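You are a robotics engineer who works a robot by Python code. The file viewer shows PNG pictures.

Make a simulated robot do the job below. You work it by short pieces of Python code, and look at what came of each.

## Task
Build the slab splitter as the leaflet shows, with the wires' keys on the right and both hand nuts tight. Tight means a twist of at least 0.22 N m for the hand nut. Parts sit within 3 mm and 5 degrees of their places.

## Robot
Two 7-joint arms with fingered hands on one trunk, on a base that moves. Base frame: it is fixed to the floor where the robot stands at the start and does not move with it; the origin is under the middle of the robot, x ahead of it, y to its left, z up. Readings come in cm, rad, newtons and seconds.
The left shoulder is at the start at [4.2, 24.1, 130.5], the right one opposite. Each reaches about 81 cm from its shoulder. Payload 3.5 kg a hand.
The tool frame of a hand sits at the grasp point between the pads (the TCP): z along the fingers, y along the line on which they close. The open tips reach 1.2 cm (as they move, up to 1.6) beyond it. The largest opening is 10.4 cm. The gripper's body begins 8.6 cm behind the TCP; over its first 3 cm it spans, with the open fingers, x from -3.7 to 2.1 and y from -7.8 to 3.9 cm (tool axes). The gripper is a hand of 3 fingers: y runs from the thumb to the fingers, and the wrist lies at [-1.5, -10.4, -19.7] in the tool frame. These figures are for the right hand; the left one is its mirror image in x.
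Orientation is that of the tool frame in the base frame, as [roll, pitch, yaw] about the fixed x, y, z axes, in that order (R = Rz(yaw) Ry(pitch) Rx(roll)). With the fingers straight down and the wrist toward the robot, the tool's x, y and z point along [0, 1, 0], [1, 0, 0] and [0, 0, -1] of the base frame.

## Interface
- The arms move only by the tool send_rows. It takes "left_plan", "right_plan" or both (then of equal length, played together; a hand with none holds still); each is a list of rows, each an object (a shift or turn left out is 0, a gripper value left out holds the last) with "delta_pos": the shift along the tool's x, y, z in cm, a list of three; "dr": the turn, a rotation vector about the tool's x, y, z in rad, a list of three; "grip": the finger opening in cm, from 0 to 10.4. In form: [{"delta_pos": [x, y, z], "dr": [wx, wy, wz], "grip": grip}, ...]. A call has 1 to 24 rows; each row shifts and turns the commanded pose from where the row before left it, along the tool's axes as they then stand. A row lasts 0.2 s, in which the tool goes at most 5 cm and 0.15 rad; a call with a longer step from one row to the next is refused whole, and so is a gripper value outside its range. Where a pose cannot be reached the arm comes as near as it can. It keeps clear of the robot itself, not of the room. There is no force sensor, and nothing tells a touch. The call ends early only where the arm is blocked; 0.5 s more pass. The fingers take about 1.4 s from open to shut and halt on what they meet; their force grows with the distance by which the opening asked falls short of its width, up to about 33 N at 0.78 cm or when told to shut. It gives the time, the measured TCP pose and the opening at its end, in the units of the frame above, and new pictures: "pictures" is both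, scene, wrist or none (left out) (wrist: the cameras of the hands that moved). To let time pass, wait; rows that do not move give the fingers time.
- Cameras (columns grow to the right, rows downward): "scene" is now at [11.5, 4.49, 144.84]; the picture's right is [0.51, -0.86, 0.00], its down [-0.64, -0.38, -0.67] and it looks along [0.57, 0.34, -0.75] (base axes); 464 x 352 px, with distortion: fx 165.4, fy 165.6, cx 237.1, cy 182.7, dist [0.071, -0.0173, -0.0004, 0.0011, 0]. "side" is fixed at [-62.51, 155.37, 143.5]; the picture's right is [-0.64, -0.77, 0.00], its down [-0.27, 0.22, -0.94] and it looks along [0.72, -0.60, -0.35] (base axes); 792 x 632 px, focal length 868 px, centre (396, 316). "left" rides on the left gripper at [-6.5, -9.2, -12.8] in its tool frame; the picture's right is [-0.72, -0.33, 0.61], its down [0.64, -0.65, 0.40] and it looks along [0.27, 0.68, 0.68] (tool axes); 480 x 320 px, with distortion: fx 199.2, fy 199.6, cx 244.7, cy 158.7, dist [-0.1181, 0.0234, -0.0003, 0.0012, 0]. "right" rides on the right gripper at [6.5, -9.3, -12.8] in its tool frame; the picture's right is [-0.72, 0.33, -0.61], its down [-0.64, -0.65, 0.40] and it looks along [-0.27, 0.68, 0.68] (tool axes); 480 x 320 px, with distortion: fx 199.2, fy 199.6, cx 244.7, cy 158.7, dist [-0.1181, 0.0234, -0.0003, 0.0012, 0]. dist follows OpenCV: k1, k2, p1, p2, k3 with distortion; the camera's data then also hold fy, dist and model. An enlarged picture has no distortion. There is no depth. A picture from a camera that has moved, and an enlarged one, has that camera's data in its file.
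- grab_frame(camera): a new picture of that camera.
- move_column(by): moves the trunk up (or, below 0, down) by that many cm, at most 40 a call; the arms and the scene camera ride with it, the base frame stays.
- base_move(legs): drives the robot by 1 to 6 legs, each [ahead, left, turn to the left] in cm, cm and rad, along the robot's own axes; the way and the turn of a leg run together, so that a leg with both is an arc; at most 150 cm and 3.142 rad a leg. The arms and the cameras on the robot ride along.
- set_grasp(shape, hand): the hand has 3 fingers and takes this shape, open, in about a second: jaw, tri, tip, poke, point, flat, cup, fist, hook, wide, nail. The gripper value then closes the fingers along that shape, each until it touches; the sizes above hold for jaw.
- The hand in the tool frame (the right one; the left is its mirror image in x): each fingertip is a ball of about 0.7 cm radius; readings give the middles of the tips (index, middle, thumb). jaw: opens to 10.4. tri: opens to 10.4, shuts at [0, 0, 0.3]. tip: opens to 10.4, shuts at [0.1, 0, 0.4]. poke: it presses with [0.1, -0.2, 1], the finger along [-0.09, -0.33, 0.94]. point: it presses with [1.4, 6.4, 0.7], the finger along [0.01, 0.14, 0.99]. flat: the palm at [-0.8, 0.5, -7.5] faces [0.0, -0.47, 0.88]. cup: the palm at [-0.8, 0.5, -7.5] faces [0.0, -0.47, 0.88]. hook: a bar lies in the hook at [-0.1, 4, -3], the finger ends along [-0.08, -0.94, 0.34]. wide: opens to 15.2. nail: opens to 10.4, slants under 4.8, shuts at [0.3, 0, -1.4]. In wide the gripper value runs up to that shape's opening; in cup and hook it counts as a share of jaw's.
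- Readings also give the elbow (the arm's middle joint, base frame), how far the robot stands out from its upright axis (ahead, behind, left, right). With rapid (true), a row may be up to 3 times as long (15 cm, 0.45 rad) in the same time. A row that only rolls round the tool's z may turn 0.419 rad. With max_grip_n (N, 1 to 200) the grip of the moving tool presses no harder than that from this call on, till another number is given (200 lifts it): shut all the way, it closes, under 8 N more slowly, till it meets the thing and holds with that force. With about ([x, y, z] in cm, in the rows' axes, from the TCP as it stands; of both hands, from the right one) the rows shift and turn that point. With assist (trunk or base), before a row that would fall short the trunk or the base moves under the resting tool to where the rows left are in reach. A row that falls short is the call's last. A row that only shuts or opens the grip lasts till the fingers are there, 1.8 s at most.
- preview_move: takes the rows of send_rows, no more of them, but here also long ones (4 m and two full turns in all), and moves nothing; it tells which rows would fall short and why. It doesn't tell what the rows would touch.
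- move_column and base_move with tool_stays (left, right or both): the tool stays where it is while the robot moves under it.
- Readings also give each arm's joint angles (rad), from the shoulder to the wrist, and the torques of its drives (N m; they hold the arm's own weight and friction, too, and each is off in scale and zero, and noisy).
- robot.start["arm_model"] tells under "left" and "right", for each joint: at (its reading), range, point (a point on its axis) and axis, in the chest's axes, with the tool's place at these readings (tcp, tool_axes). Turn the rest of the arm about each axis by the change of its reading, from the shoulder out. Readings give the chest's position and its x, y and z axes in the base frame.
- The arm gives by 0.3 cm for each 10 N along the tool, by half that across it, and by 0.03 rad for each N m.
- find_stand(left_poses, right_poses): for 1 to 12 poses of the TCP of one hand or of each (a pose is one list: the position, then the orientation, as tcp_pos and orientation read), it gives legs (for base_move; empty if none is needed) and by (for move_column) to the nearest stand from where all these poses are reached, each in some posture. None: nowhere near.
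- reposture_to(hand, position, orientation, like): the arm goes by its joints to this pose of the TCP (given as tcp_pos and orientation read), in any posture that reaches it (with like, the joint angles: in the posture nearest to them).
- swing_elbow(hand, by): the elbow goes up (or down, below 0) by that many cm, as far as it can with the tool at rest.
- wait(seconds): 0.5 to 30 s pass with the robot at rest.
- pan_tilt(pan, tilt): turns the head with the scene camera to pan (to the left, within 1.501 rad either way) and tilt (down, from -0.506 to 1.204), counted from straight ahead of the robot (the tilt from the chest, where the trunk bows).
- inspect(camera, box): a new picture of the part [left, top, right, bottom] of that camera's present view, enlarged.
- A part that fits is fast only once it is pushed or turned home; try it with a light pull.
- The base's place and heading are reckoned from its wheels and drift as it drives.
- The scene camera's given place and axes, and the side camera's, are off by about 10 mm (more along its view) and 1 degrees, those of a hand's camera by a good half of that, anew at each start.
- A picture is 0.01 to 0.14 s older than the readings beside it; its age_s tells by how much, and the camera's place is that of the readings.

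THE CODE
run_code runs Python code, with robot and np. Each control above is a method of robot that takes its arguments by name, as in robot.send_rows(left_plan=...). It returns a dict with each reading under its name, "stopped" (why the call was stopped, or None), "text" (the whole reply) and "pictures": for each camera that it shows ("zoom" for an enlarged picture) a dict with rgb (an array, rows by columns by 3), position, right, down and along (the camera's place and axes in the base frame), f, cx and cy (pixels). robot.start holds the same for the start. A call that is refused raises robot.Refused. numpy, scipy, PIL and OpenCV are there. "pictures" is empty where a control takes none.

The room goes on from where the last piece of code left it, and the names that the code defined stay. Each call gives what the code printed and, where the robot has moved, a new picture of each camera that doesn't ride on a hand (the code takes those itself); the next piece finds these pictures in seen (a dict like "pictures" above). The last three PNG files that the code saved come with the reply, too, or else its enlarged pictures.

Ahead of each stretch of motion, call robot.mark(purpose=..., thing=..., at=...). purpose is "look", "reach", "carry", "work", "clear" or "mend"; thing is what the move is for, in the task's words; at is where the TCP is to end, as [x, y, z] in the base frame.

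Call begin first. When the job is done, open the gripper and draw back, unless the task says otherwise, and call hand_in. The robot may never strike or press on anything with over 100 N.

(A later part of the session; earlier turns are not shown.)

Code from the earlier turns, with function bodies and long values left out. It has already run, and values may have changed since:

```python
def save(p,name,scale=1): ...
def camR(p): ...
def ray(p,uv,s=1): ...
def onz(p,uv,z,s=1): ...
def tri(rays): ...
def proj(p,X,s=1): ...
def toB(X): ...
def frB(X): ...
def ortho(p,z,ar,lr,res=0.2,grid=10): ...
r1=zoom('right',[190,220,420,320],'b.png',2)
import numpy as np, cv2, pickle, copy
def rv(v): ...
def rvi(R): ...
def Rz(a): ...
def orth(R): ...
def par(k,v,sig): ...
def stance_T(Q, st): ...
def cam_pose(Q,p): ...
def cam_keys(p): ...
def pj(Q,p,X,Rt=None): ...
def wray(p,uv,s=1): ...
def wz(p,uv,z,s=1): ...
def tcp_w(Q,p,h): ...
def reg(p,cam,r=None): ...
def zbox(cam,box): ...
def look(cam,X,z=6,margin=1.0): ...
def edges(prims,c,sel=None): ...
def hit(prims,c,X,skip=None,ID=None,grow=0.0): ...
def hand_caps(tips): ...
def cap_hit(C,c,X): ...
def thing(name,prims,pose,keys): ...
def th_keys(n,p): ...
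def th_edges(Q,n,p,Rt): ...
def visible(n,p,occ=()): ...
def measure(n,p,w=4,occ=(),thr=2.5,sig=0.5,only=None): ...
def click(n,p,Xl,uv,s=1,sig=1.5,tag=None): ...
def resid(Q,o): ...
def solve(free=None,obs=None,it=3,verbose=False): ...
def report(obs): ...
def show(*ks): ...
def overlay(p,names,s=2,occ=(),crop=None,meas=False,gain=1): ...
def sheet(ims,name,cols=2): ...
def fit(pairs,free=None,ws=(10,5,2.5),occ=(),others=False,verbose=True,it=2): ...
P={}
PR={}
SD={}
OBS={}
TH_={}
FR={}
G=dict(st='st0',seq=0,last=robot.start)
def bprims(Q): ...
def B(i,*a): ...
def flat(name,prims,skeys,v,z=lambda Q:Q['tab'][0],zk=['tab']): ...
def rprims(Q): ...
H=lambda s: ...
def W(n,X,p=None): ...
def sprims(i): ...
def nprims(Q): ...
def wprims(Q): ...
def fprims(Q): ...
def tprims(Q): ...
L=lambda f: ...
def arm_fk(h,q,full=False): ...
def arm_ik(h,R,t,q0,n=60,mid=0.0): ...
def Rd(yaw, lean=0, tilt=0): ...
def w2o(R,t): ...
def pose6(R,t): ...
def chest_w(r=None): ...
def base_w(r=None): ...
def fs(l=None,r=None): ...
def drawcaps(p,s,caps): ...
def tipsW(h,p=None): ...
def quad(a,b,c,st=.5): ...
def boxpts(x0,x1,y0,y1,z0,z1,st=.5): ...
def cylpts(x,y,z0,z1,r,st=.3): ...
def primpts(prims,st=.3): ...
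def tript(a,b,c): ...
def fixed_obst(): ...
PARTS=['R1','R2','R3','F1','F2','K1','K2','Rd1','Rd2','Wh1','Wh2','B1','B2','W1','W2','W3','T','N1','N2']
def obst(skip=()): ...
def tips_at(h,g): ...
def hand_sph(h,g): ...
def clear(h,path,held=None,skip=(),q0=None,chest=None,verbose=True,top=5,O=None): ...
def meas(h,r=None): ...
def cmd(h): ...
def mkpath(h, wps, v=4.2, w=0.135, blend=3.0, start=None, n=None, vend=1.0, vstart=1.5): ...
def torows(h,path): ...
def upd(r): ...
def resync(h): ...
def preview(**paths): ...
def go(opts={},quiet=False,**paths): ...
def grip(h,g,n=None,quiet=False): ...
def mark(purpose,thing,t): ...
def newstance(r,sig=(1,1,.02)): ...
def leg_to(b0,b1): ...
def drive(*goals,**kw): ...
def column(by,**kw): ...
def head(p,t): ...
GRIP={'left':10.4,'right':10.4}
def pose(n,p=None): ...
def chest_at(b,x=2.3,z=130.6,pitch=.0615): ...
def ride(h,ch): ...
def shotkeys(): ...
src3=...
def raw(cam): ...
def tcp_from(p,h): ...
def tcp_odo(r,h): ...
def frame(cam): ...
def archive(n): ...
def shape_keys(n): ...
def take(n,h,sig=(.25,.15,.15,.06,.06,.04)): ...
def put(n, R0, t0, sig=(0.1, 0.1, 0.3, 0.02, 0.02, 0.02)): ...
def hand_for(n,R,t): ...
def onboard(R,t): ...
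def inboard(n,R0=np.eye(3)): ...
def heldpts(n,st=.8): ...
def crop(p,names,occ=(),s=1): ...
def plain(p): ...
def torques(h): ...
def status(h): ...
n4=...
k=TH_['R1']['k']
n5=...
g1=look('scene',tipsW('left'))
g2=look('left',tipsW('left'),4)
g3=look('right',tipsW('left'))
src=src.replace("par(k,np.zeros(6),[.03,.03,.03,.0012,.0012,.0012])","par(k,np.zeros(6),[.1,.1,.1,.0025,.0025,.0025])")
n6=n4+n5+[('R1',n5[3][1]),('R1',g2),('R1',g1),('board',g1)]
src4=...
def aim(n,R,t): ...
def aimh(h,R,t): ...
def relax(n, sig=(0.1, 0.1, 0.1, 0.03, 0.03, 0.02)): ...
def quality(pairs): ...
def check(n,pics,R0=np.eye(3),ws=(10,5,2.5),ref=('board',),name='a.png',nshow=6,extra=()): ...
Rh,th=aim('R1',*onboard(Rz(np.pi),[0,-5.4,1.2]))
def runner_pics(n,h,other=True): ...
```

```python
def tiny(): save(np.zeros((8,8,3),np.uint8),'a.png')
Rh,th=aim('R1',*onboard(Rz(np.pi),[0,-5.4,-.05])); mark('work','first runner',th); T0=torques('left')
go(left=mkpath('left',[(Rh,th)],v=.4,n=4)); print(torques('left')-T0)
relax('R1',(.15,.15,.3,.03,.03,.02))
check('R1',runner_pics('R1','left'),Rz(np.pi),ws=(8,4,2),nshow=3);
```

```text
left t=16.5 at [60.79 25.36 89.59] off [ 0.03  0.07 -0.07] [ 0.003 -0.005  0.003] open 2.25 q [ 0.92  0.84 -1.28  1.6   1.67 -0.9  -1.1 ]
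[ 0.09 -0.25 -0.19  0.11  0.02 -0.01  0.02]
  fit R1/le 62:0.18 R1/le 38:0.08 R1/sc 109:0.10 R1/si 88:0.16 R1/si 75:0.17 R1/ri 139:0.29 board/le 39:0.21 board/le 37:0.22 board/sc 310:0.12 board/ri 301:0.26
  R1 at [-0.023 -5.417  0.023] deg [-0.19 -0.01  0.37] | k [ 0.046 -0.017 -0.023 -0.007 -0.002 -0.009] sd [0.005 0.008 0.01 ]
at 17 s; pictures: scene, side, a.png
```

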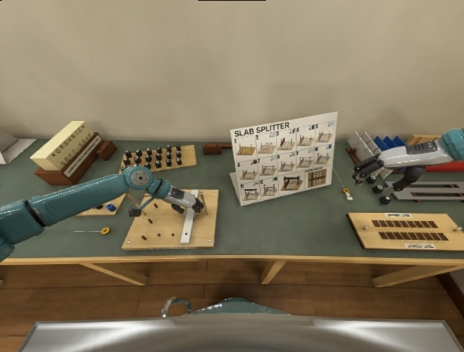

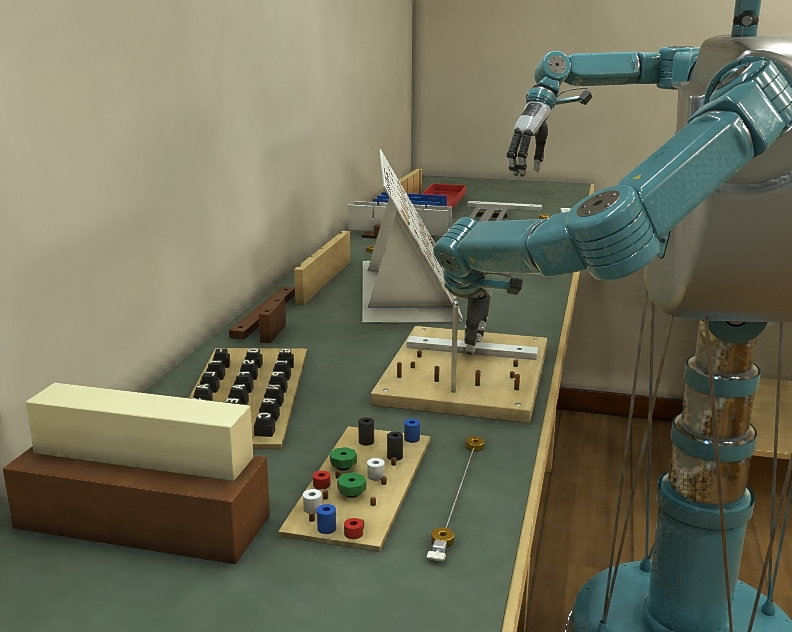

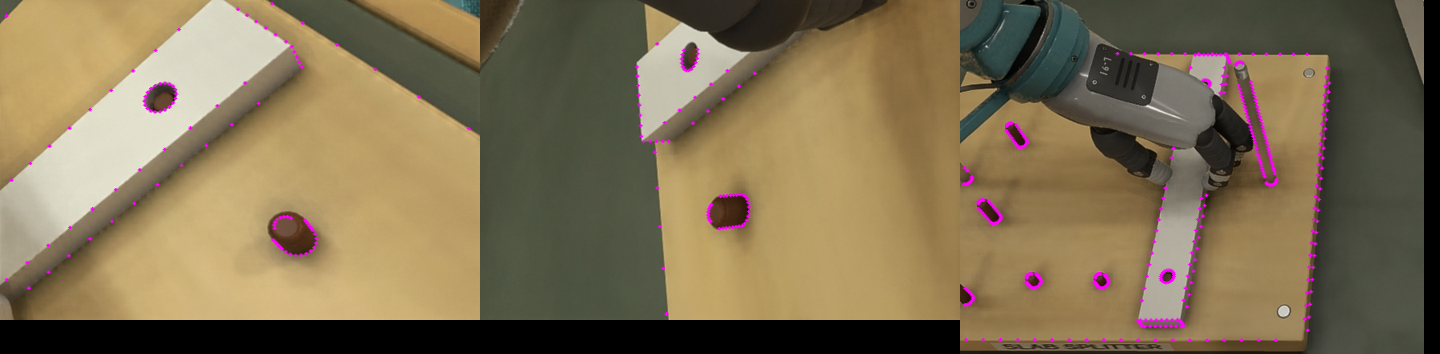

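```python
print('leg',wz(FR[('scene',0)],(906,830),0,2.5),wz(FR[('scene',0)],(919,862),0,2.5))
t0=cmd('left')[1]; mark('clear','first runner',[60,34,110])
grip('left',3.6,quiet=False); put('R1',Rz(np.pi),[0,-5.4,0])
pc=mkpath('left',[(None,t0+[0,.3,5]),(None,t0+[0,1.5,17]),(Rd(-45),[63,33,112],4.6)],blend=3); q=clear('left',pc)
Bs=(25,-54,-62); ch=chest_at(Bs); Rc,tc=chest_w()
def ride_from(x,ch): Rc,tc=chest_w(); return ch[0]@Rc.T@x[0],ch[0]@Rc.T@(x[1]-tc)+ch[1],x[2]
X3=W('R3',[0,0,0]);X2=W('R2',[0,0,0]); y2=np.degrees(P['R2'][2])+90
s=ride_from(pc[-1],ch); print(s[1]); clear('left',mkpath('left',[(Rd(-90),X3+[0,0,8]),(None,X3+[0,0,1.27])],start=s),chest=ch,q0=q,skip=['R3'])
s=ride_from((*cmd('right'),5),ch); print(s[1]); clear('right',mkpath('right',[(Rd(y2),X2+[0,0,8]),(None,X2+[0,0,1.27])],start=s),chest=ch,skip=['R2'])
go(left=pc); tiny()
```

```text
leg [  5.905 -82.776   0.   ] [  0.243 -82.397   0.   ]
  grip left 3.57 [[-0.65, 2.37, 0.44], [1.08, 2.57, 0.3], [0.04, -2.64, 0.32]] None
left rows 12 ik err 0.00 limit (0.48, 4) q [ 1.21  1.18 -1.03  2.03  1.49 -1.13  0.02] elbow [ 36.  59. 126.] | [('board', 0.2, 'middle', 0), ('R1', 1.0, 'thumb', 0), ('board', 1.4, 'palm', 0), ('table', 4.1, 'thumb', 0), ('R1', 7.6, 'palm', 0)]
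[ 68.031 -81.872 111.852]
left rows 9 ik err 0.00 limit (0.51, 4) q [ 0.94  0.6  -1.17  1.19  1.02 -0.7   0.07] elbow [ 71. -58. 115.] | [('table', 0.1, 'index', 8), ('grey', 1.2, 'thumb', 8), ('table', 7.0, 'palm', 8), ('grey', 7.6, 'palm', 8)]
[  11.866 -105.857  109.995]
right rows 15 ik err 0.00 limit (0.38, 4) q [ 0.93  0.2  -1.48  1.52  0.81 -0.84  0.12] elbow [ 14. -91. 111.] | [('table', 0.1, 'index', 14), ('brassnuts', 1.0, 'index', 14), ('brassnuts', 6.7, 'palm', 14), ('table', 7.0, 'palm', 14)]
  left t=20.5 at [ 62.99  33.   111.91] off [-0.01 -0.   -0.09] [-0.003 -0.004  0.004] open 4.56 q [ 1.28  1.2  -1.12  2.03  1.5  -1.09  0.02]
at 21 s; pictures: scene, side, a.png
```

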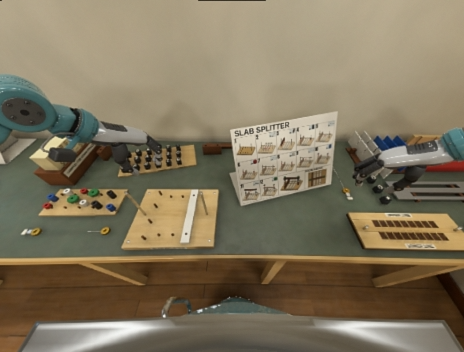

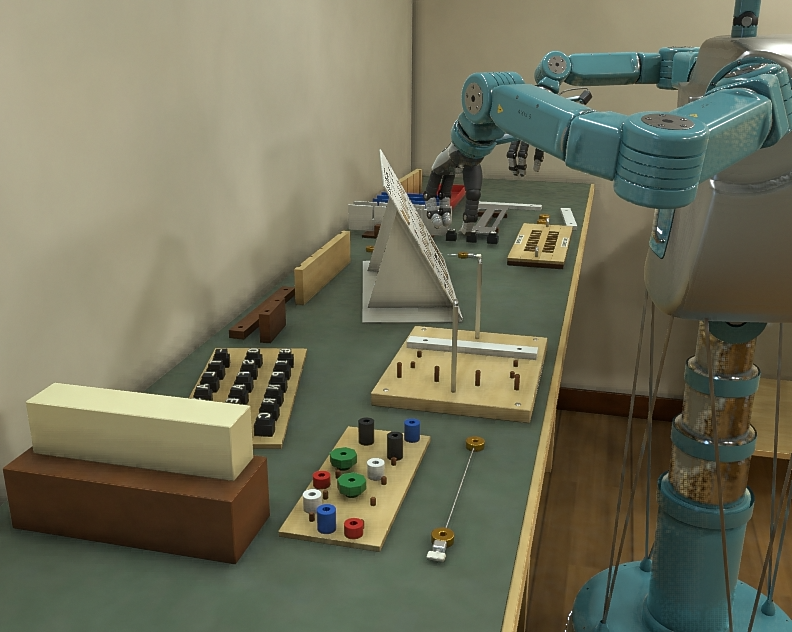

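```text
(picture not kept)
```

```python
print('thing on table 2',toB(onz(r1,(688,542),85.6,2)),toB(onz(r1,(740,492),85.6,2)))
print('legs',wz(frame('scene'),(263,287),0),wz(frame('scene'),(268,287),0),wz(frame('scene'),(147,285),0),wz(frame('scene'),(384,285),0))
src3+=r'''
LEGS=[(53,-12),(53,-92),(53,68),(5.9,-82.5)]
def drivecheck(*goals,held={}):
    b=base_w(); b0=b.copy(); O=obst(); Rc,tc=chest_w(); S={}
    for h in('left','right'):
        R,t=meas(h); s,N=hand_sph(h,G['last'][h+'_opening']); p=arm_fk(h,G['last'][h+'_joint angles'],True)[2]@Rc.T+tc
        X=np.vstack([s[:,:3]@R.T+t,np.linspace(p[5],p[3],6),np.linspace(p[3],p[1],5)]); r=np.r_[s[:,3],[5]*6,[6]*5]
        for n in PARTS:
            if TH_[n].get('hand')==h: Y=heldpts(n)@R.T+t; X=np.vstack([X,Y]); r=np.r_[r,np.zeros(len(Y))]
        S[h]=((X-[b[0],b[1],0])@Rz(b[2]),r)
    best={}; amax=0
    for g in goals:
        g=np.array([g[0],g[1],np.radians(g[2])]); L=leg_to(b,g)
        for i in range(30):
            b=b+np.r_[Rz(b[2]+L[2]/60)[:2,:2]@np.array(L[:2])/30,L[2]/30]; amax=max(amax,b[0])
            for l in LEGS: best[l]=min(best.get(l,99),np.hypot(*(b[:2]-l))-24-2.5)
            for h,(X,r) in S.items():
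                Y=X@Rz(b[2]).T+[b[0],b[1],0]; best[h,'wall']=min(best.get((h,'wall'),99),(108.6-Y[:,0]-r).min())
                for k,T in O.items(): best[h,k]=min(best.get((h,k),99),(T.query(Y,distance_upper_bound=20)[0]-r).min())
    print('max a %.1f'%amax,[(k,round(float(v),1)) for k,v in sorted(best.items(),key=lambda kv:kv[1])[:5]])
'''
exec(src3); exec(src4); open('mot.py','w').write(src3)
drivecheck((25,-54,-62)); drivecheck((16,-24,-20),(25,-54,-62)); tiny()
```

```text
thing on table 2 [ -11.842 -107.217   85.6  ] [ -12.082 -124.411   85.6  ]
legs [ 49.347 -12.037   0.   ] [ 49.389 -15.709   0.   ] [51.195 73.017  0.   ] [ 52.646 -99.902   0.   ]
max a 30.5 [((53, -12), -2.4), (('left', 'leaflet'), 1.8), ((5.9, -82.5), 7.8), (('left', 'board'), 11.1), (('left', 'div'), 16.8)]
max a 25.1 [((5.9, -82.5), 7.8), ((53, -12), 8.2), (('left', 'leaflet'), 8.4), (('left', 'board'), 8.5), (('left', 'div'), 17.6)]
at 21 s; pictures: a.png
```

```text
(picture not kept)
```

```python
mark('reach','second and third runner',X3+[0,0,20])
drive((16,-24,-20),(25,-54,-62))
n1=[('R2',look('scene',W('R2',[0,0,0]),5)),('R3',look('scene',W('R3',[0,0,0]),5)),('R3',look('left',W('R3',[0,0,0]),3))]
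n1+=[('tipsleft',look('side',tipsW('left')))]
sheet([crop(p,[n]) for n,p in n1],'a.png',3)
```

```text
base [ 24.615 -52.73   -1.094] None []
at 25 s; pictures: scene, side, a.png
```

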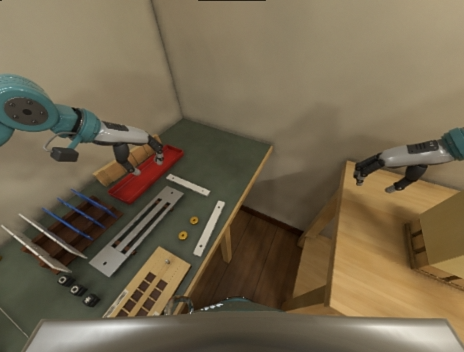

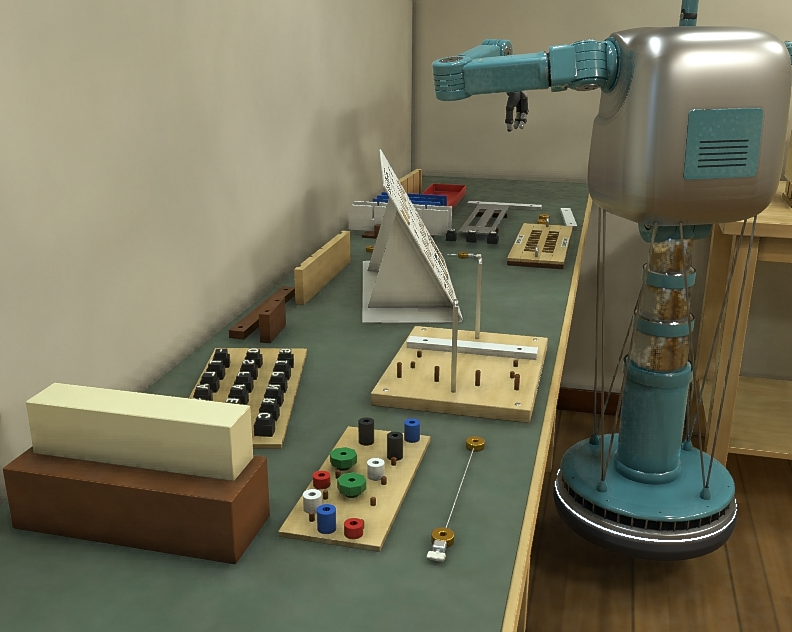

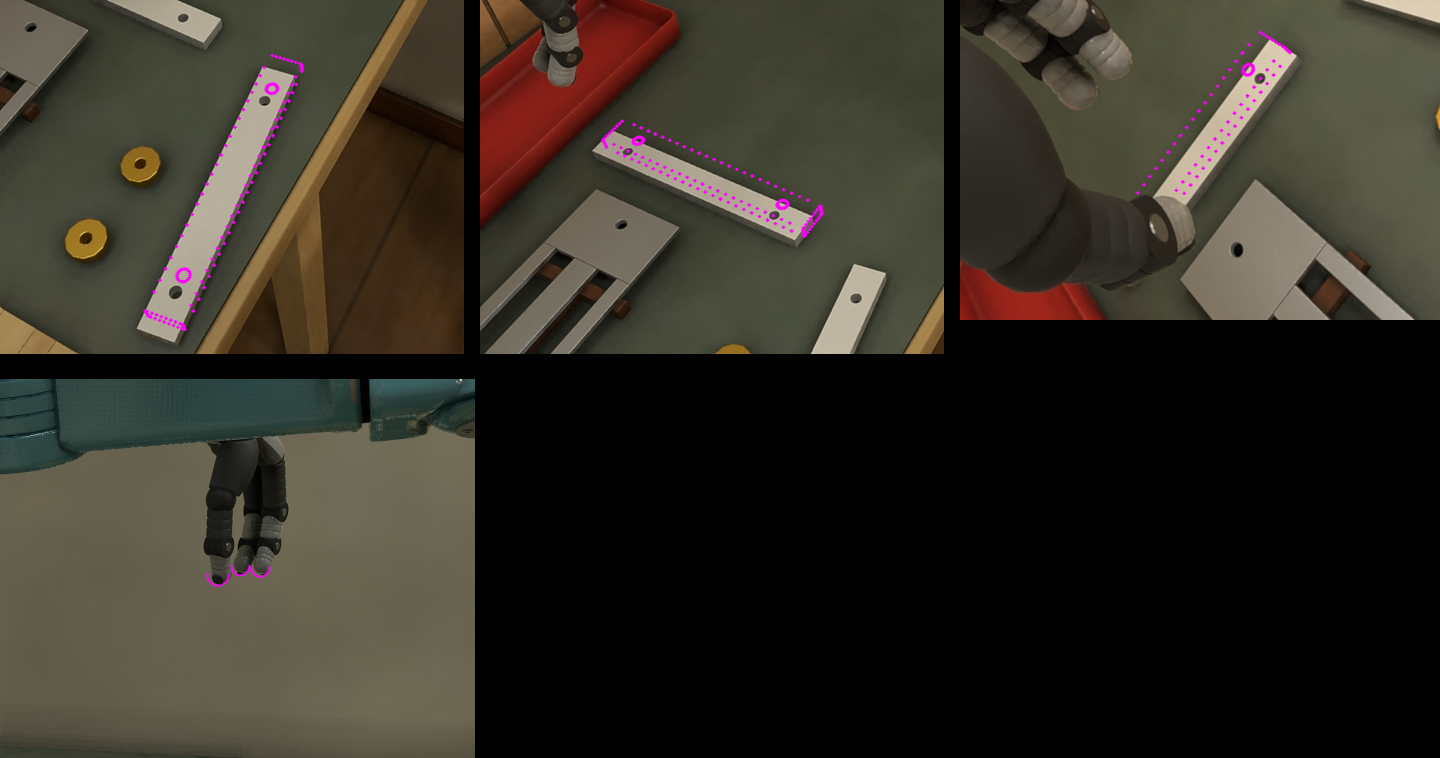

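```python
src4+=r'''
import itertools
def coarse(pairs,key,grid,occ=(),blur=1.5):
    # grid: {index:(range,steps)}
    D=[]
    for n,p in pairs:
        uv,tg,V,ID=visible(n,p,occ)
        if V.sum()==0: continue
        J=[]
        for j in grid:
            v=P[key][j];P[key][j]=v+1e-3;Rt=cam_pose(P,p);J.append((pj(P,p,th_edges(P,n,p,Rt)[0],Rt)-uv)[V]/1e-3);P[key][j]=v
        im=cv2.GaussianBlur(p['rgb'].astype(np.float32),(0,0),blur); D.append((uv[V],np.c_[-tg[V,1],tg[V,0]],np.array(J),im))
    C=np.array(list(itertools.product(*[np.linspace(-r,r,s) for r,s in grid.values()]))); sc=np.zeros(len(C))
    for uv,nr,J,im in D:
        for a in range(0,len(C),4000):
            q=uv[None]+np.einsum('cj,jnk->cnk',C[a:a+4000],J); f=lambda x:cv2.remap(im,x[...,0].astype(np.float32),x[...,1].astype(np.float32),cv2.INTER_LINEAR,borderMode=cv2.BORDER_REPLICATE)
            sc[a:a+4000]+=np.sqrt(np.linalg.norm(f(q+nr*1.5)-f(q-nr*1.5),axis=2)).sum(1)
    b=C[sc.argmax()]
    for j,x in zip(grid,b): P[key][j]+=x
    return b
def locate(pairs,occ=()):
    b=coarse(pairs,G['st'],{0:(2.4,25),1:(2.4,25),2:(.024,9)},occ); fit(pairs,[G['st']],ws=(8,4),occ=occ,verbose=False); fit(pairs,shotkeys(),ws=(2.5,),occ=occ,verbose=False); quality(pairs); print('  moved by',b,'base',base_w().round(3))
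'''
exec(src4); open('obj.py','w').write(src4)
locate(n1[:3])
fit(n1[:3],shotkeys()+['R2','R3'],ws=(2.5,),others=True,verbose=False); show('R2','R3',*shotkeys()); quality(n1[:3])
tz=P['tab'][0]
X3=W('R3',[0,0,0]);X2=W('R2',[0,0,0]); y2=np.degrees(P['R2'][2])+90; y3=np.degrees(P['R3'][2])-90
pl=mkpath('left',[(Rd(y3),X3+[0,1,12]),(None,X3+[0,0,3.2],4.3)]); clear('left',pl,skip=['R3'])
pr_=mkpath('right',[(Rd(y2),[40,-90,104]),(Rd(y2),X2+[-1,0,11]),(None,X2+[0,0,3.2],4.3)]); clear('right',pr_,skip=['R2'])
pl=mkpath('left',[(Rd(y3),X3+[0,1,12]),(None,X3+[0,0,3.2],4.3)],n=len(pr_))
r=preview(left=pl,right=pr_)
if 'every row is in reach' in r['text']:
    mark('reach','second and third runner',X3+[0,0,3.2]); go(left=pl,right=pr_)
    n2=[(n,look(h,W(n,[s*7,0,1]),3)) for n,h in(('R3','left'),('R2','right')) for s in(1,-1)]+[('R2',look('scene',W('R2',[0,0,0]),5)),('R3',look('scene',W('R3',[0,0,0]),5))]
    fit(n2,shotkeys()[1:],ws=(12,6,2.5),verbose=False); quality(n2); show(*shotkeys())
    sheet([crop(p,[n]) for n,p in n2],'a.png',3)
```

```text
fit R2/sc 151:0.12 R3/sc 151:0.12 R3/le 83:0.17
  moved by [ 0.4   -0.8   -0.012] base [ 24.941 -53.714  -1.103]
R2 [ 51.277 -83.703  -1.427] +- [0.007 0.018 0.001]
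R3 [ 70.943 -95.571   0.   ] +- [0.01  0.023 0.002]
st2 [ 0.567 -0.89  -0.008] +- [0.117 0.131 0.002]
nscene11 [ 0.01   0.006  0.016 -0.    -0.     0.   ] +- [0.088 0.091 0.08  0.002 0.001 0.002]
nleft11 [-0.007 -0.016  0.004 -0.     0.     0.   ] +- [0.088 0.091 0.093 0.002 0.002 0.002]
nright11 [0. 0. 0. 0. 0. 0.] +- None
  fit R2/sc 151:0.09 R3/sc 151:0.11 R3/le 83:0.15
left rows 9 ik err 0.00 limit (0.51, 4) q [ 0.99  0.65 -1.22  1.25  1.03 -0.72  0.14] elbow [ 72. -58. 116.] | [('table', 2.0, 'index', 8), ('grey', 2.3, 'thumb', 8), ('table', 8.9, 'palm', 8)]
right rows 15 ik err 0.00 limit (0.39, 4) q [ 0.99  0.19 -1.5   1.54  0.87 -0.86  0.13] elbow [ 14. -91. 113.] | [('table', 2.0, 'index', 14), ('brassnuts', 2.5, 'index', 14), ('brassnuts', 8.5, 'palm', 14), ('table', 8.9, 'palm', 14)]
preview: every row is in reach ; left fingertips at the last pose, as now bent (base frame): [[113.9, -37.6, 88.8], [115.3, -36.5, 88.8], [110.8, -32.3, 88.9]] ; right fingertips at the last pose, as now bent (base frame): [[91.4, -34.2, 88.8], [92.6, -35.4, 88.8], [87.2, -39.2, 88.9]]
  left t=28.2 at [ 70.84 -95.68  89.13] off [-0.1  -0.11 -0.08] [0.003 0.001 0.   ] open 4.35 q [ 1.02  0.66 -1.27  1.25  1.05 -0.7   0.16]
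  right t=28.2 at [ 50.92 -83.74  89.02] off [-0.36 -0.03 -0.19] [0.005 0.005 0.004] open 4.38 q [ 1.23  0.18 -1.8   1.54  0.96 -0.66  0.35]
  fit R3/le 34:0.13 R3/le 68:0.16 R2/ri 32:0.09 R2/ri 71:0.13 R2/sc 91:0.09 R3/sc 114:0.15
st2 [ 0.567 -0.89  -0.008] +- [0.117 0.131 0.002]
nscene12 [-0.008  0.006  0.015 -0.    -0.001  0.001] +- [0.069 0.073 0.079 0.001 0.001 0.001]
nleft12 [-0.013 -0.16   0.057 -0.001  0.001  0.002] +- [0.038 0.035 0.031 0.002 0.002 0.001]
nright12 [-0.088 -0.068  0.131 -0.     0.    -0.003] +- [0.034 0.041 0.033 0.002 0.002 0.001]
at 28 s; pictures: scene, side, a.png
```

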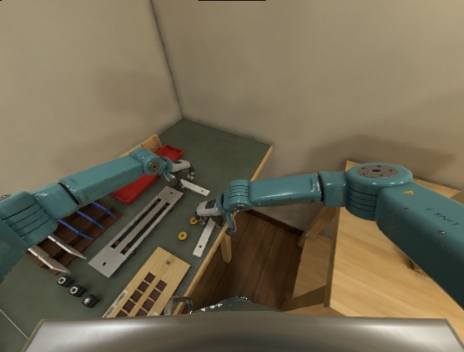

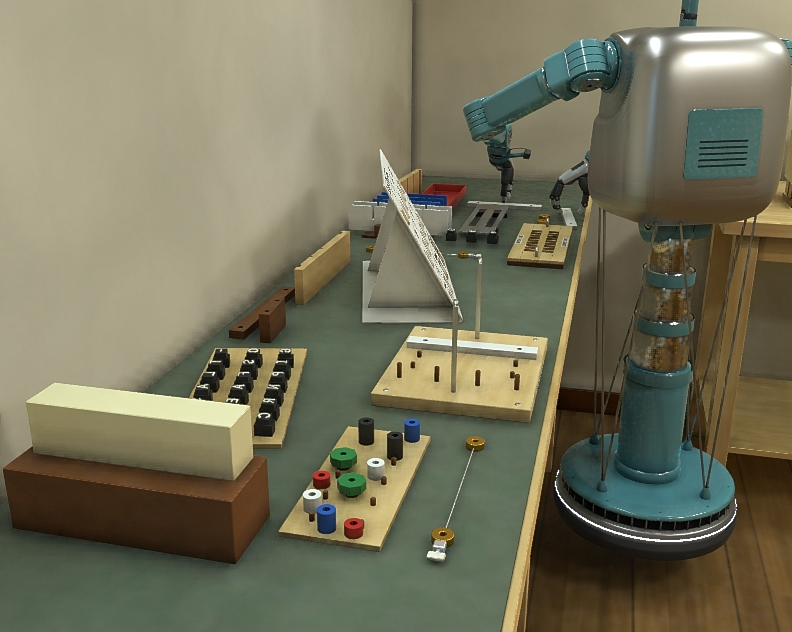

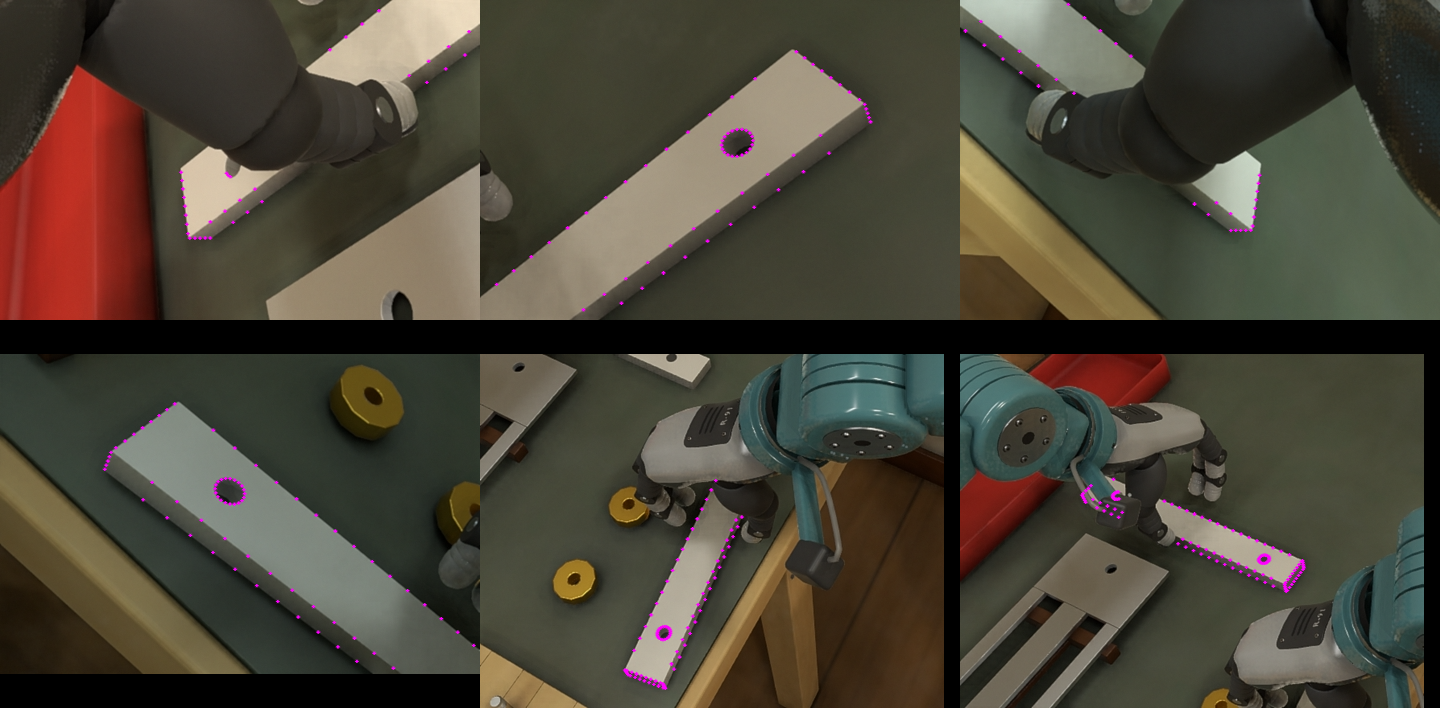

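```python
src4+=r'''
def grips(n=None,wait=2,**g):
    r=robot.send_rows(**{h+'_plan':[{'grip':float(x)}]+[{}]*wait for h,x in g.items()},**({'max_grip_n':n} if n else {})); upd(r)
    for h,x in g.items(): GRIP[h]=x; print('  grip',h,r[h+'_opening'],r[h+'_fingertips'],r['stopped'])
def XO(h): return np.array([.12 if h=='left' else -.12,0,0])
'''
exec(src4); open('obj.py','w').write(src4)
gl=aimh('left',Rd(y3),X3+[0,0,1.25]-Rd(y3)@XO('left')); gr=aimh('right',Rd(y2),X2+[0,0,1.25]-Rd(y2)@XO('right'))
mark('reach','second and third runner',gl[1])
go(left=mkpath('left',[(*gl,4.0)],v=1,n=3),right=mkpath('right',[(*gr,4.0)],v=1,n=3))
grips(20,left=0,right=0); take('R3','left'); take('R2','right')
# carrying poses, given for the stand at the board
Bw=(18,24,0); ch=chest_at(Bw)
def ride_to(R,t,ch): Rc,tc=chest_w(); return Rc@ch[0].T@R,Rc@ch[0].T@(np.array(t)-ch[1])+tc
tl=ride_to(Rd(-70),[62,52,110],ch); tr=ride_to(Rd(75),[60,8,110],ch); print(tl[1],tr[1])
pl=mkpath('left',[(None,cmd('left')[1]+[0,0,8]),tl]); pr_=mkpath('right',[(None,cmd('right')[1]+[0,0,8]),tr]); n=max(len(pl),len(pr_))
pl=mkpath('left',[(None,cmd('left')[1]+[0,0,8]),tl],n=n); pr_=mkpath('right',[(None,cmd('right')[1]+[0,0,8]),tr],n=n)
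clear('left',pl,heldpts('R3')); clear('right',pr_,heldpts('R2')); r=preview(left=pl,right=pr_)
if 'every row is in reach' in r['text']:
    mark('carry','second and third runner',tl[1]); go(left=pl,right=pr_)
    drivecheck((16,-24,-20),(15,0,0),Bw)
tiny()
```

```text
left t=29.3 at [ 70.74 -95.43  87.37] off [-0.2  -0.13  0.09] [0.005 0.003 0.004] open 4.02 q [ 1.    0.64 -1.28  1.21  1.05 -0.66  0.14]
  right t=29.3 at [ 51.51 -83.47  87.29] off [-0.21 -0.02 -0.03] [0.001 0.007 0.005] open 4.06 q [ 1.2   0.14 -1.81  1.48  0.93 -0.63  0.34]
  grip left 2.14 [[-0.59, 1.73, 0.43], [1.17, 1.75, 0.41], [-0.09, -2.03, 0.29]] None
  grip right 2.19 [[0.53, 1.65, 0.48], [-1.09, 1.76, 0.32], [0.04, -2.02, 0.29]] None
[ 69.737 -80.267 109.959] [ 29.529 -98.248 109.959]
left rows 11 ik err 0.00 limit (0.69, 4) q [ 1.14  1.18 -0.98  1.82  1.82 -1.23 -0.68] elbow [ 78. -46. 125.] | [('table', 1.3, 'HELD', 0), ('table', 1.4, 'index', 0), ('tray', 1.9, 'HELD', 0), ('grey', 3.3, 'thumb', 0), ('grey', 4.2, 'HELD', 0)]
right rows 11 ik err 0.00 limit (0.5, 4) q [ 1.34  0.98 -1.23  1.99  1.69 -1.11 -0.38] elbow [ -7. -95. 126.] | [('stamp', 1.6, 'HELD', 0), ('table', 1.6, 'HELD', 0), ('table', 1.8, 'index', 0), ('brassnuts', 3.3, 'index', 0), ('brassnuts', 4.1, 'HELD', 0)]
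preview: every row is in reach ; left fingertips at the last pose, as now bent (base frame): [[101.9, -24.9, 109.6], [103.6, -25.1, 109.6], [102.8, -21.2, 109.7]] ; right fingertips at the last pose, as now bent (base frame): [[81.6, -59.9, 109.5], [82.9, -60.9, 109.6], [79.5, -63.0, 109.7]]
  left t=34.4 at [ 69.65 -80.54 110.03] off [-0.09 -0.28  0.07] [ 0.003 -0.002 -0.001] open 2.15 q [ 1.23  1.18 -1.09  1.81  1.85 -1.2  -0.69]
  right t=34.4 at [ 29.44 -98.48 110.12] off [-0.08 -0.23  0.16] [ 0.002 -0.003 -0.005] open 2.18 q [ 1.64  1.   -1.61  1.98  1.82 -0.94 -0.42]
max a 25.1 [(('left', 'leaflet'), 2.2), (('left', 'board'), 5.9), (('right', 'leaflet'), 7.0), ((5.9, -82.5), 8.9), ((53, -12), 9.9)]
at 34 s; pictures: scene, side, a.png
```

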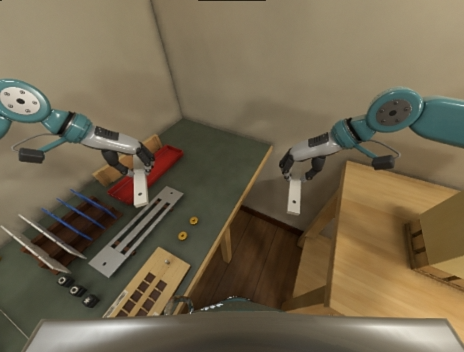

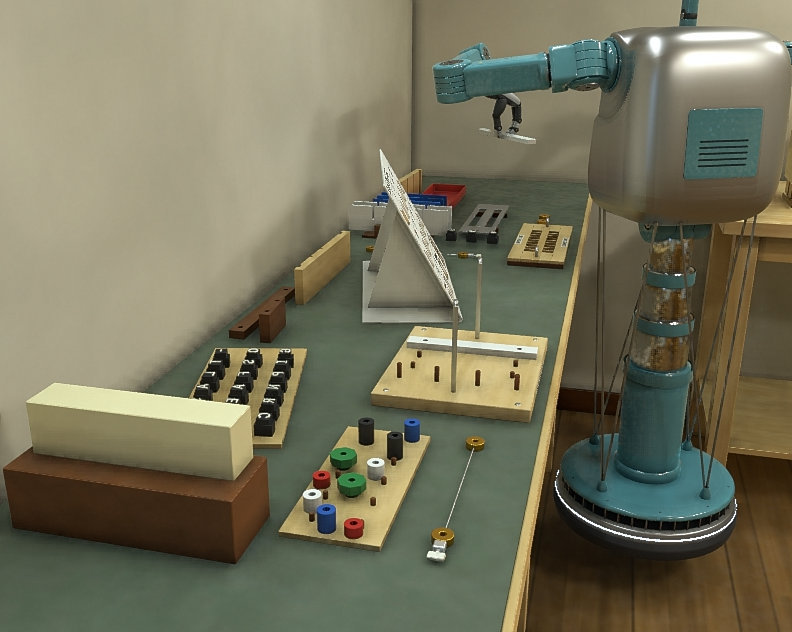

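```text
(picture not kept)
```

```python
route=[(11,-28,-18),(12,2,0),Bw]; drivecheck(*route)
mark('carry','second and third runner',[62,52,110]); drive(*route)
def board_pics(): return [('board',look('scene',W('board',[0,6,3]),5)),('board',look('scene',W('board',[0,-6,3]),5))]
n1=board_pics(); n1.append(('R1',n1[1][1])); locate(n1,occ=['R1','R2','R3','board'])
for n,h in(('R3','left'),('R2','right')):
    pics=[look(h,W(n,[s*7,0,1]),3) for s in(1,-1)]+[look('scene',W(n,[0,0,0]),3.5)]; k=TH_[n]['k']
    print(coarse([(n,p) for p in pics],k,{2:(.4,9),3:(.06,5),4:(.08,17),5:(.04,9)}))
    fit([(n,p) for p in pics],[k],ws=(8,4,2.5),verbose=False); quality([(n,p) for p in pics]); show(k); n1+=[(n,p) for p in pics[:2]]
sheet([crop(p,[n]) for n,p in n1[1:]],'a.png',3)
```

```text
max a 24.8 [(('left', 'leaflet'), 5.8), (('left', 'board'), 5.9), (('right', 'leaflet'), 7.0), ((5.9, -82.5), 8.7), (('right', 'board'), 10.9)]
base [18.322 22.985 -0.005] None []
  fit board/sc 377:0.16 board/sc 414:0.10 R1/sc 151:0.42
  moved by [-0.4  1.   0. ] base [17.892 24.044 -0.006]
[0.2  0.06 0.01 0.  ]
  fit R3/le 47:0.16 R3/le 63:0.21 R3/sc 88:0.14
R3_h27 [ 0.046 -0.204  0.137  0.013  0.012 -0.021] +- [0.007 0.006 0.008 0.006 0.001 0.001]
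[-0.2   0.03 -0.06  0.03]
  fit R2/ri 26:0.30 R2/ri 65:0.30 R2/sc 88:0.59
R2_h28 [ 0.054  0.012 -0.187  0.013 -0.057  0.027] +- [0.009 0.01  0.015 0.008 0.002 0.001]
at 40 s; pictures: scene, side, a.png
```

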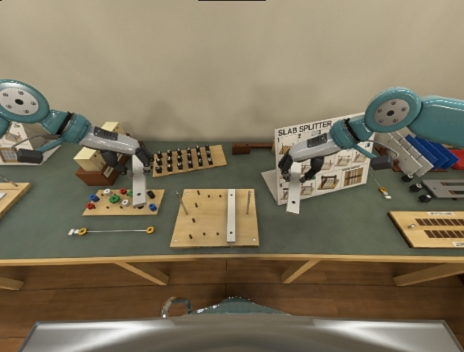

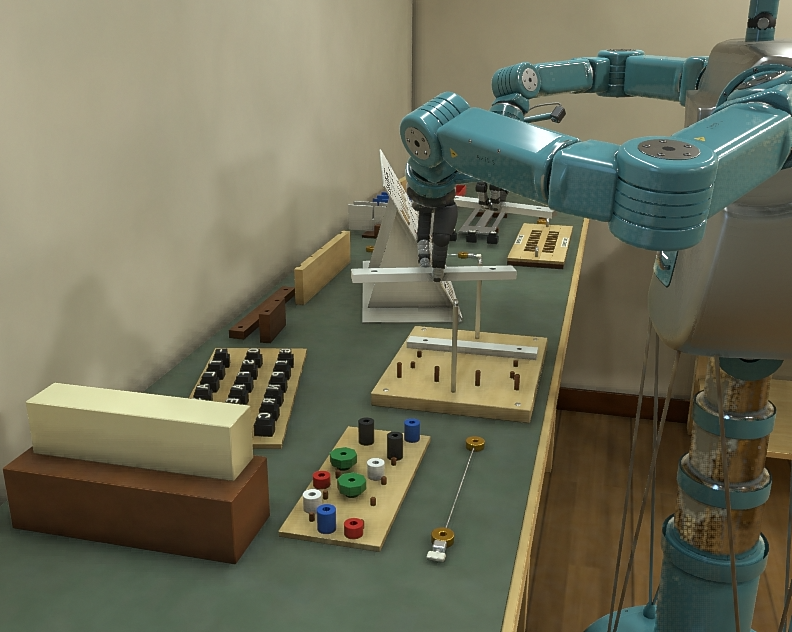

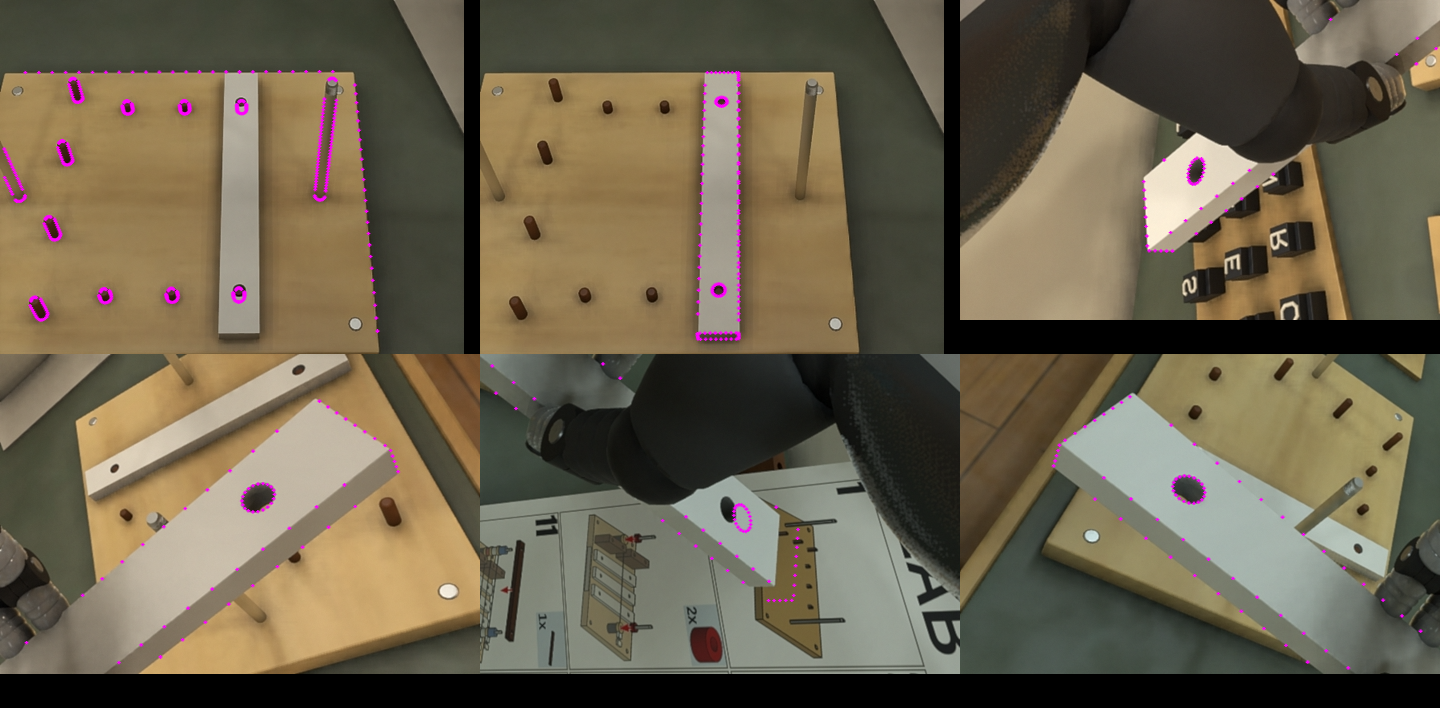

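```python
k=TH_['R2']['k']; P[k][:]=0; pa_,pb_=n1[5][1],n1[6][1]
click('R2',pa_,H(1),(248,155));click('R2',pb_,H(-1),(229,135)); 
print(pj(P,pa_,W('R2',[8,0,1.15])),pj(P,pb_,W('R2',[-8,0,1.15])))
solve([k],[o for kk,o in OBS.items() if len(kk)==3 and kk[0]=='R2'])
prs2=[('R2',p) for p in(pa_,pb_,pics[2])]; fit(prs2,[k],ws=(6,4,2.5),verbose=False); quality(prs2); show(k)
Rh,th=hand_for('R3',*onboard(np.eye(3),[0,-.7,1.6]))
pb=mkpath('left',[(Rh,th+[0,2,19]),(Rh,th+[0,-.3,10]),(Rh,th,None,3)],blend=3); clear('left',pb,heldpts('R3'),top=6); r=preview(left=pb)
if 'every row is in reach' in r['text']:
    mark('carry','second runner',th); go(left=pb); relax('R3')
    pics=runner_pics('R3','left',False)+[look('right',W('R3',[0,0,0]),3.5)]
    check('R3',pics,ws=(12,6,3,2))
```

```text
[[249.21  160.283]] [[228.211 136.523]]
  fit R2/ri 42:0.11 R2/ri 65:0.15 R2/sc 92:0.18
R2_h28 [ 0.031  0.226  0.195  0.017 -0.013  0.003] +- [0.007 0.007 0.01  0.007 0.001 0.001]
left rows 12 ik err 0.00 limit (0.65, 4) q [ 0.96  0.57 -1.25  1.56  1.49 -1.   -0.82] elbow [ 44.  61. 114.] | [('board', 0.6, 'HELD', 11), ('board', 1.8, 'middle', 11), ('R1', 2.0, 'HELD', 11), ('R1', 2.0, 'middle', 11), ('board', 2.2, 'flange', 11), ('table', 3.8, 'HELD', 11)]
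preview: every row is in reach ; left fingertips at the last pose, as now bent (base frame): [[31.3, 58.1, 90.6], [32.6, 59.0, 90.6], [29.5, 61.4, 90.7]]
  left t=43.8 at [60.74 30.24 91.02] off [ 0.07  0.02 -0.12] [-0.004 -0.001  0.   ] open 2.09 q [ 1.02  0.58 -1.33  1.55  1.54 -0.96 -0.82]
  fit R3/le 64:0.26 R3/le 34:0.09 R3/sc 97:0.10 R3/si 70:0.23 R3/si 84:0.18 R3/ri 116:0.14 board/le 39:0.18 board/le 44:0.22 board/sc 355:0.14 board/ri 261:0.22
  R3 at [ 0.109 -0.61   1.585] deg [-0.34  1.12 -2.32] | k [ 0.008 -0.043 -0.033 -0.001 -0.02   0.044] sd [0.006 0.007 0.011]
at 44 s; pictures: scene, side, a.png
```

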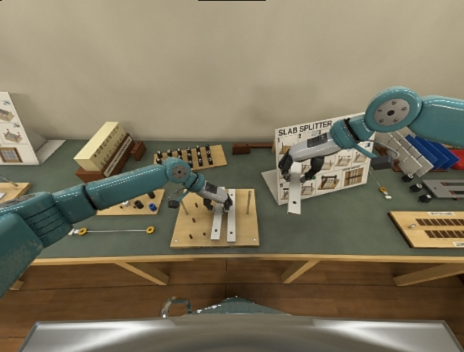

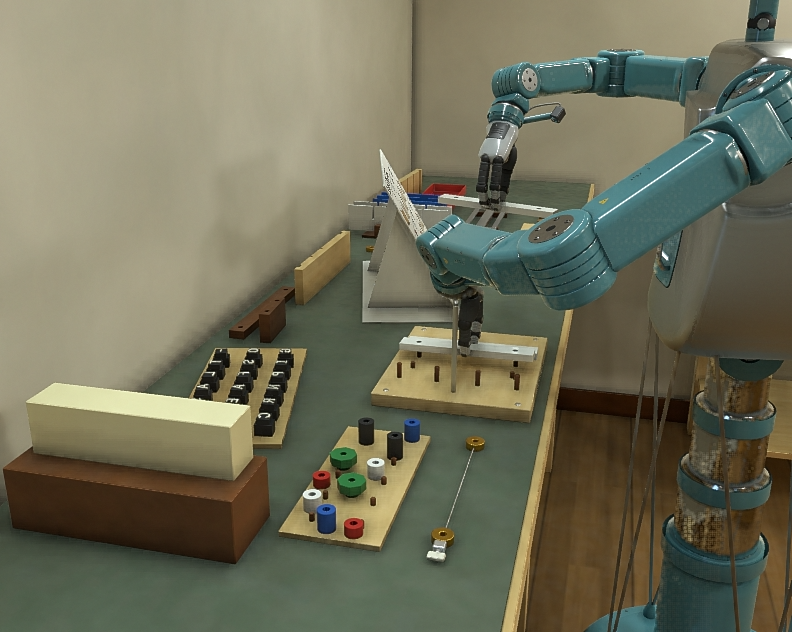

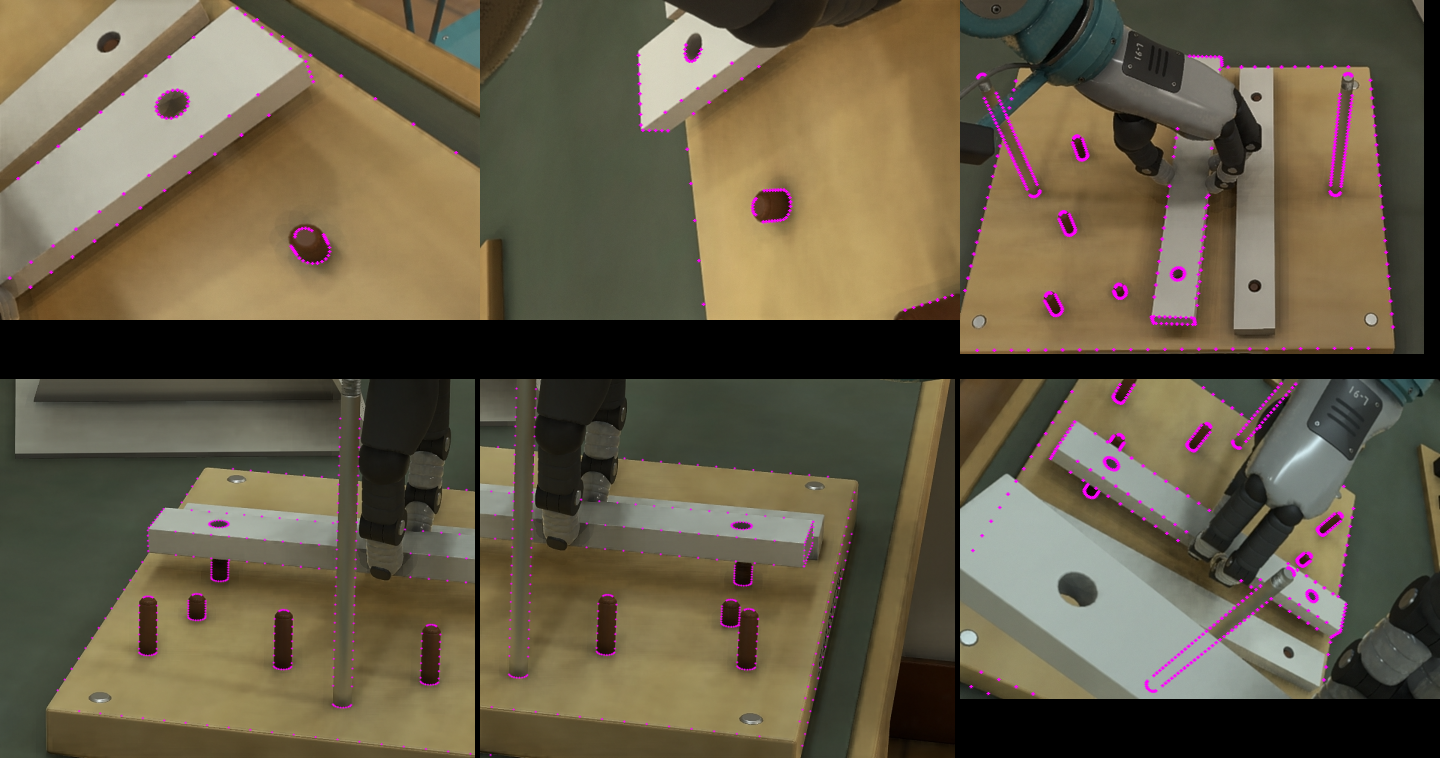

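```python
src4+=r'''
def nudge(n,R0,t,v=.6,rows=3,w=.04):
    h=TH_[n]['hand']; Rh,th=aim(n,*onboard(R0,t)); ok=go(quiet=True,**{h:mkpath(h,[(Rh,th)],v=v,w=w,n=rows)}); relax(n,(.15,.15,.2,.04,.04,.04)); return ok
'''
exec(src4); open('obj.py','w').write(src4)
mark('carry','second runner',aim('R3',*onboard(np.eye(3),[0,-.7,0]))[1])
nudge('R3',np.eye(3),[0,-.7,1.2]); t,r=check('R3',runner_pics('R3','left',False),ws=(8,4,2),name=None)
err=np.hypot(t[0],abs(t[1]+.7)+8*abs(np.radians(r[2]))); print(err)
if err<.17:
    mark('work','second runner',aim('R3',*onboard(np.eye(3),[0,-.7,0]))[1])
    nudge('R3',np.eye(3),[0,-.7,-.05],.4,4); status('left'); check('R3',runner_pics('R3','left',False),ws=(8,4,2),nshow=3)
else: tiny()
```

```text
fit R3/le 61:0.20 R3/le 37:0.10 R3/sc 96:0.17 R3/si 69:0.22 R3/si 85:0.18 board/le 39:0.17 board/le 44:0.21 board/sc 350:0.13
  R3 at [-0.066 -0.689  1.119] deg [-0.17 -0.05  0.69] | k [-0.017 -0.009  0.    -0.004  0.002 -0.014] sd [0.006 0.008 0.011]
0.12584393648024192
  left t=46.0 at [60.85 30.04 90.36] off [ 0.23 -0.06  0.78] [-0.003 -0.005  0.003] open 2.15 q [ 1.    0.57 -1.34  1.56  1.48 -0.92 -0.77]
  fit R3/le 57:1.12 R3/le 30:0.71 R3/sc 98:0.45 R3/si 63:0.36 R3/si 53:0.67 board/le 38:0.23 board/le 42:0.21 board/sc 350:0.18
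  R3 at [ 0.054 -0.769  0.93 ] deg [ 0.17 -0.36  1.61] | k [-0.054 -0.042 -0.087  0.003  0.001 -0.025] sd [0.007 0.011 0.013]
at 46 s; pictures: scene, side, a.png
```

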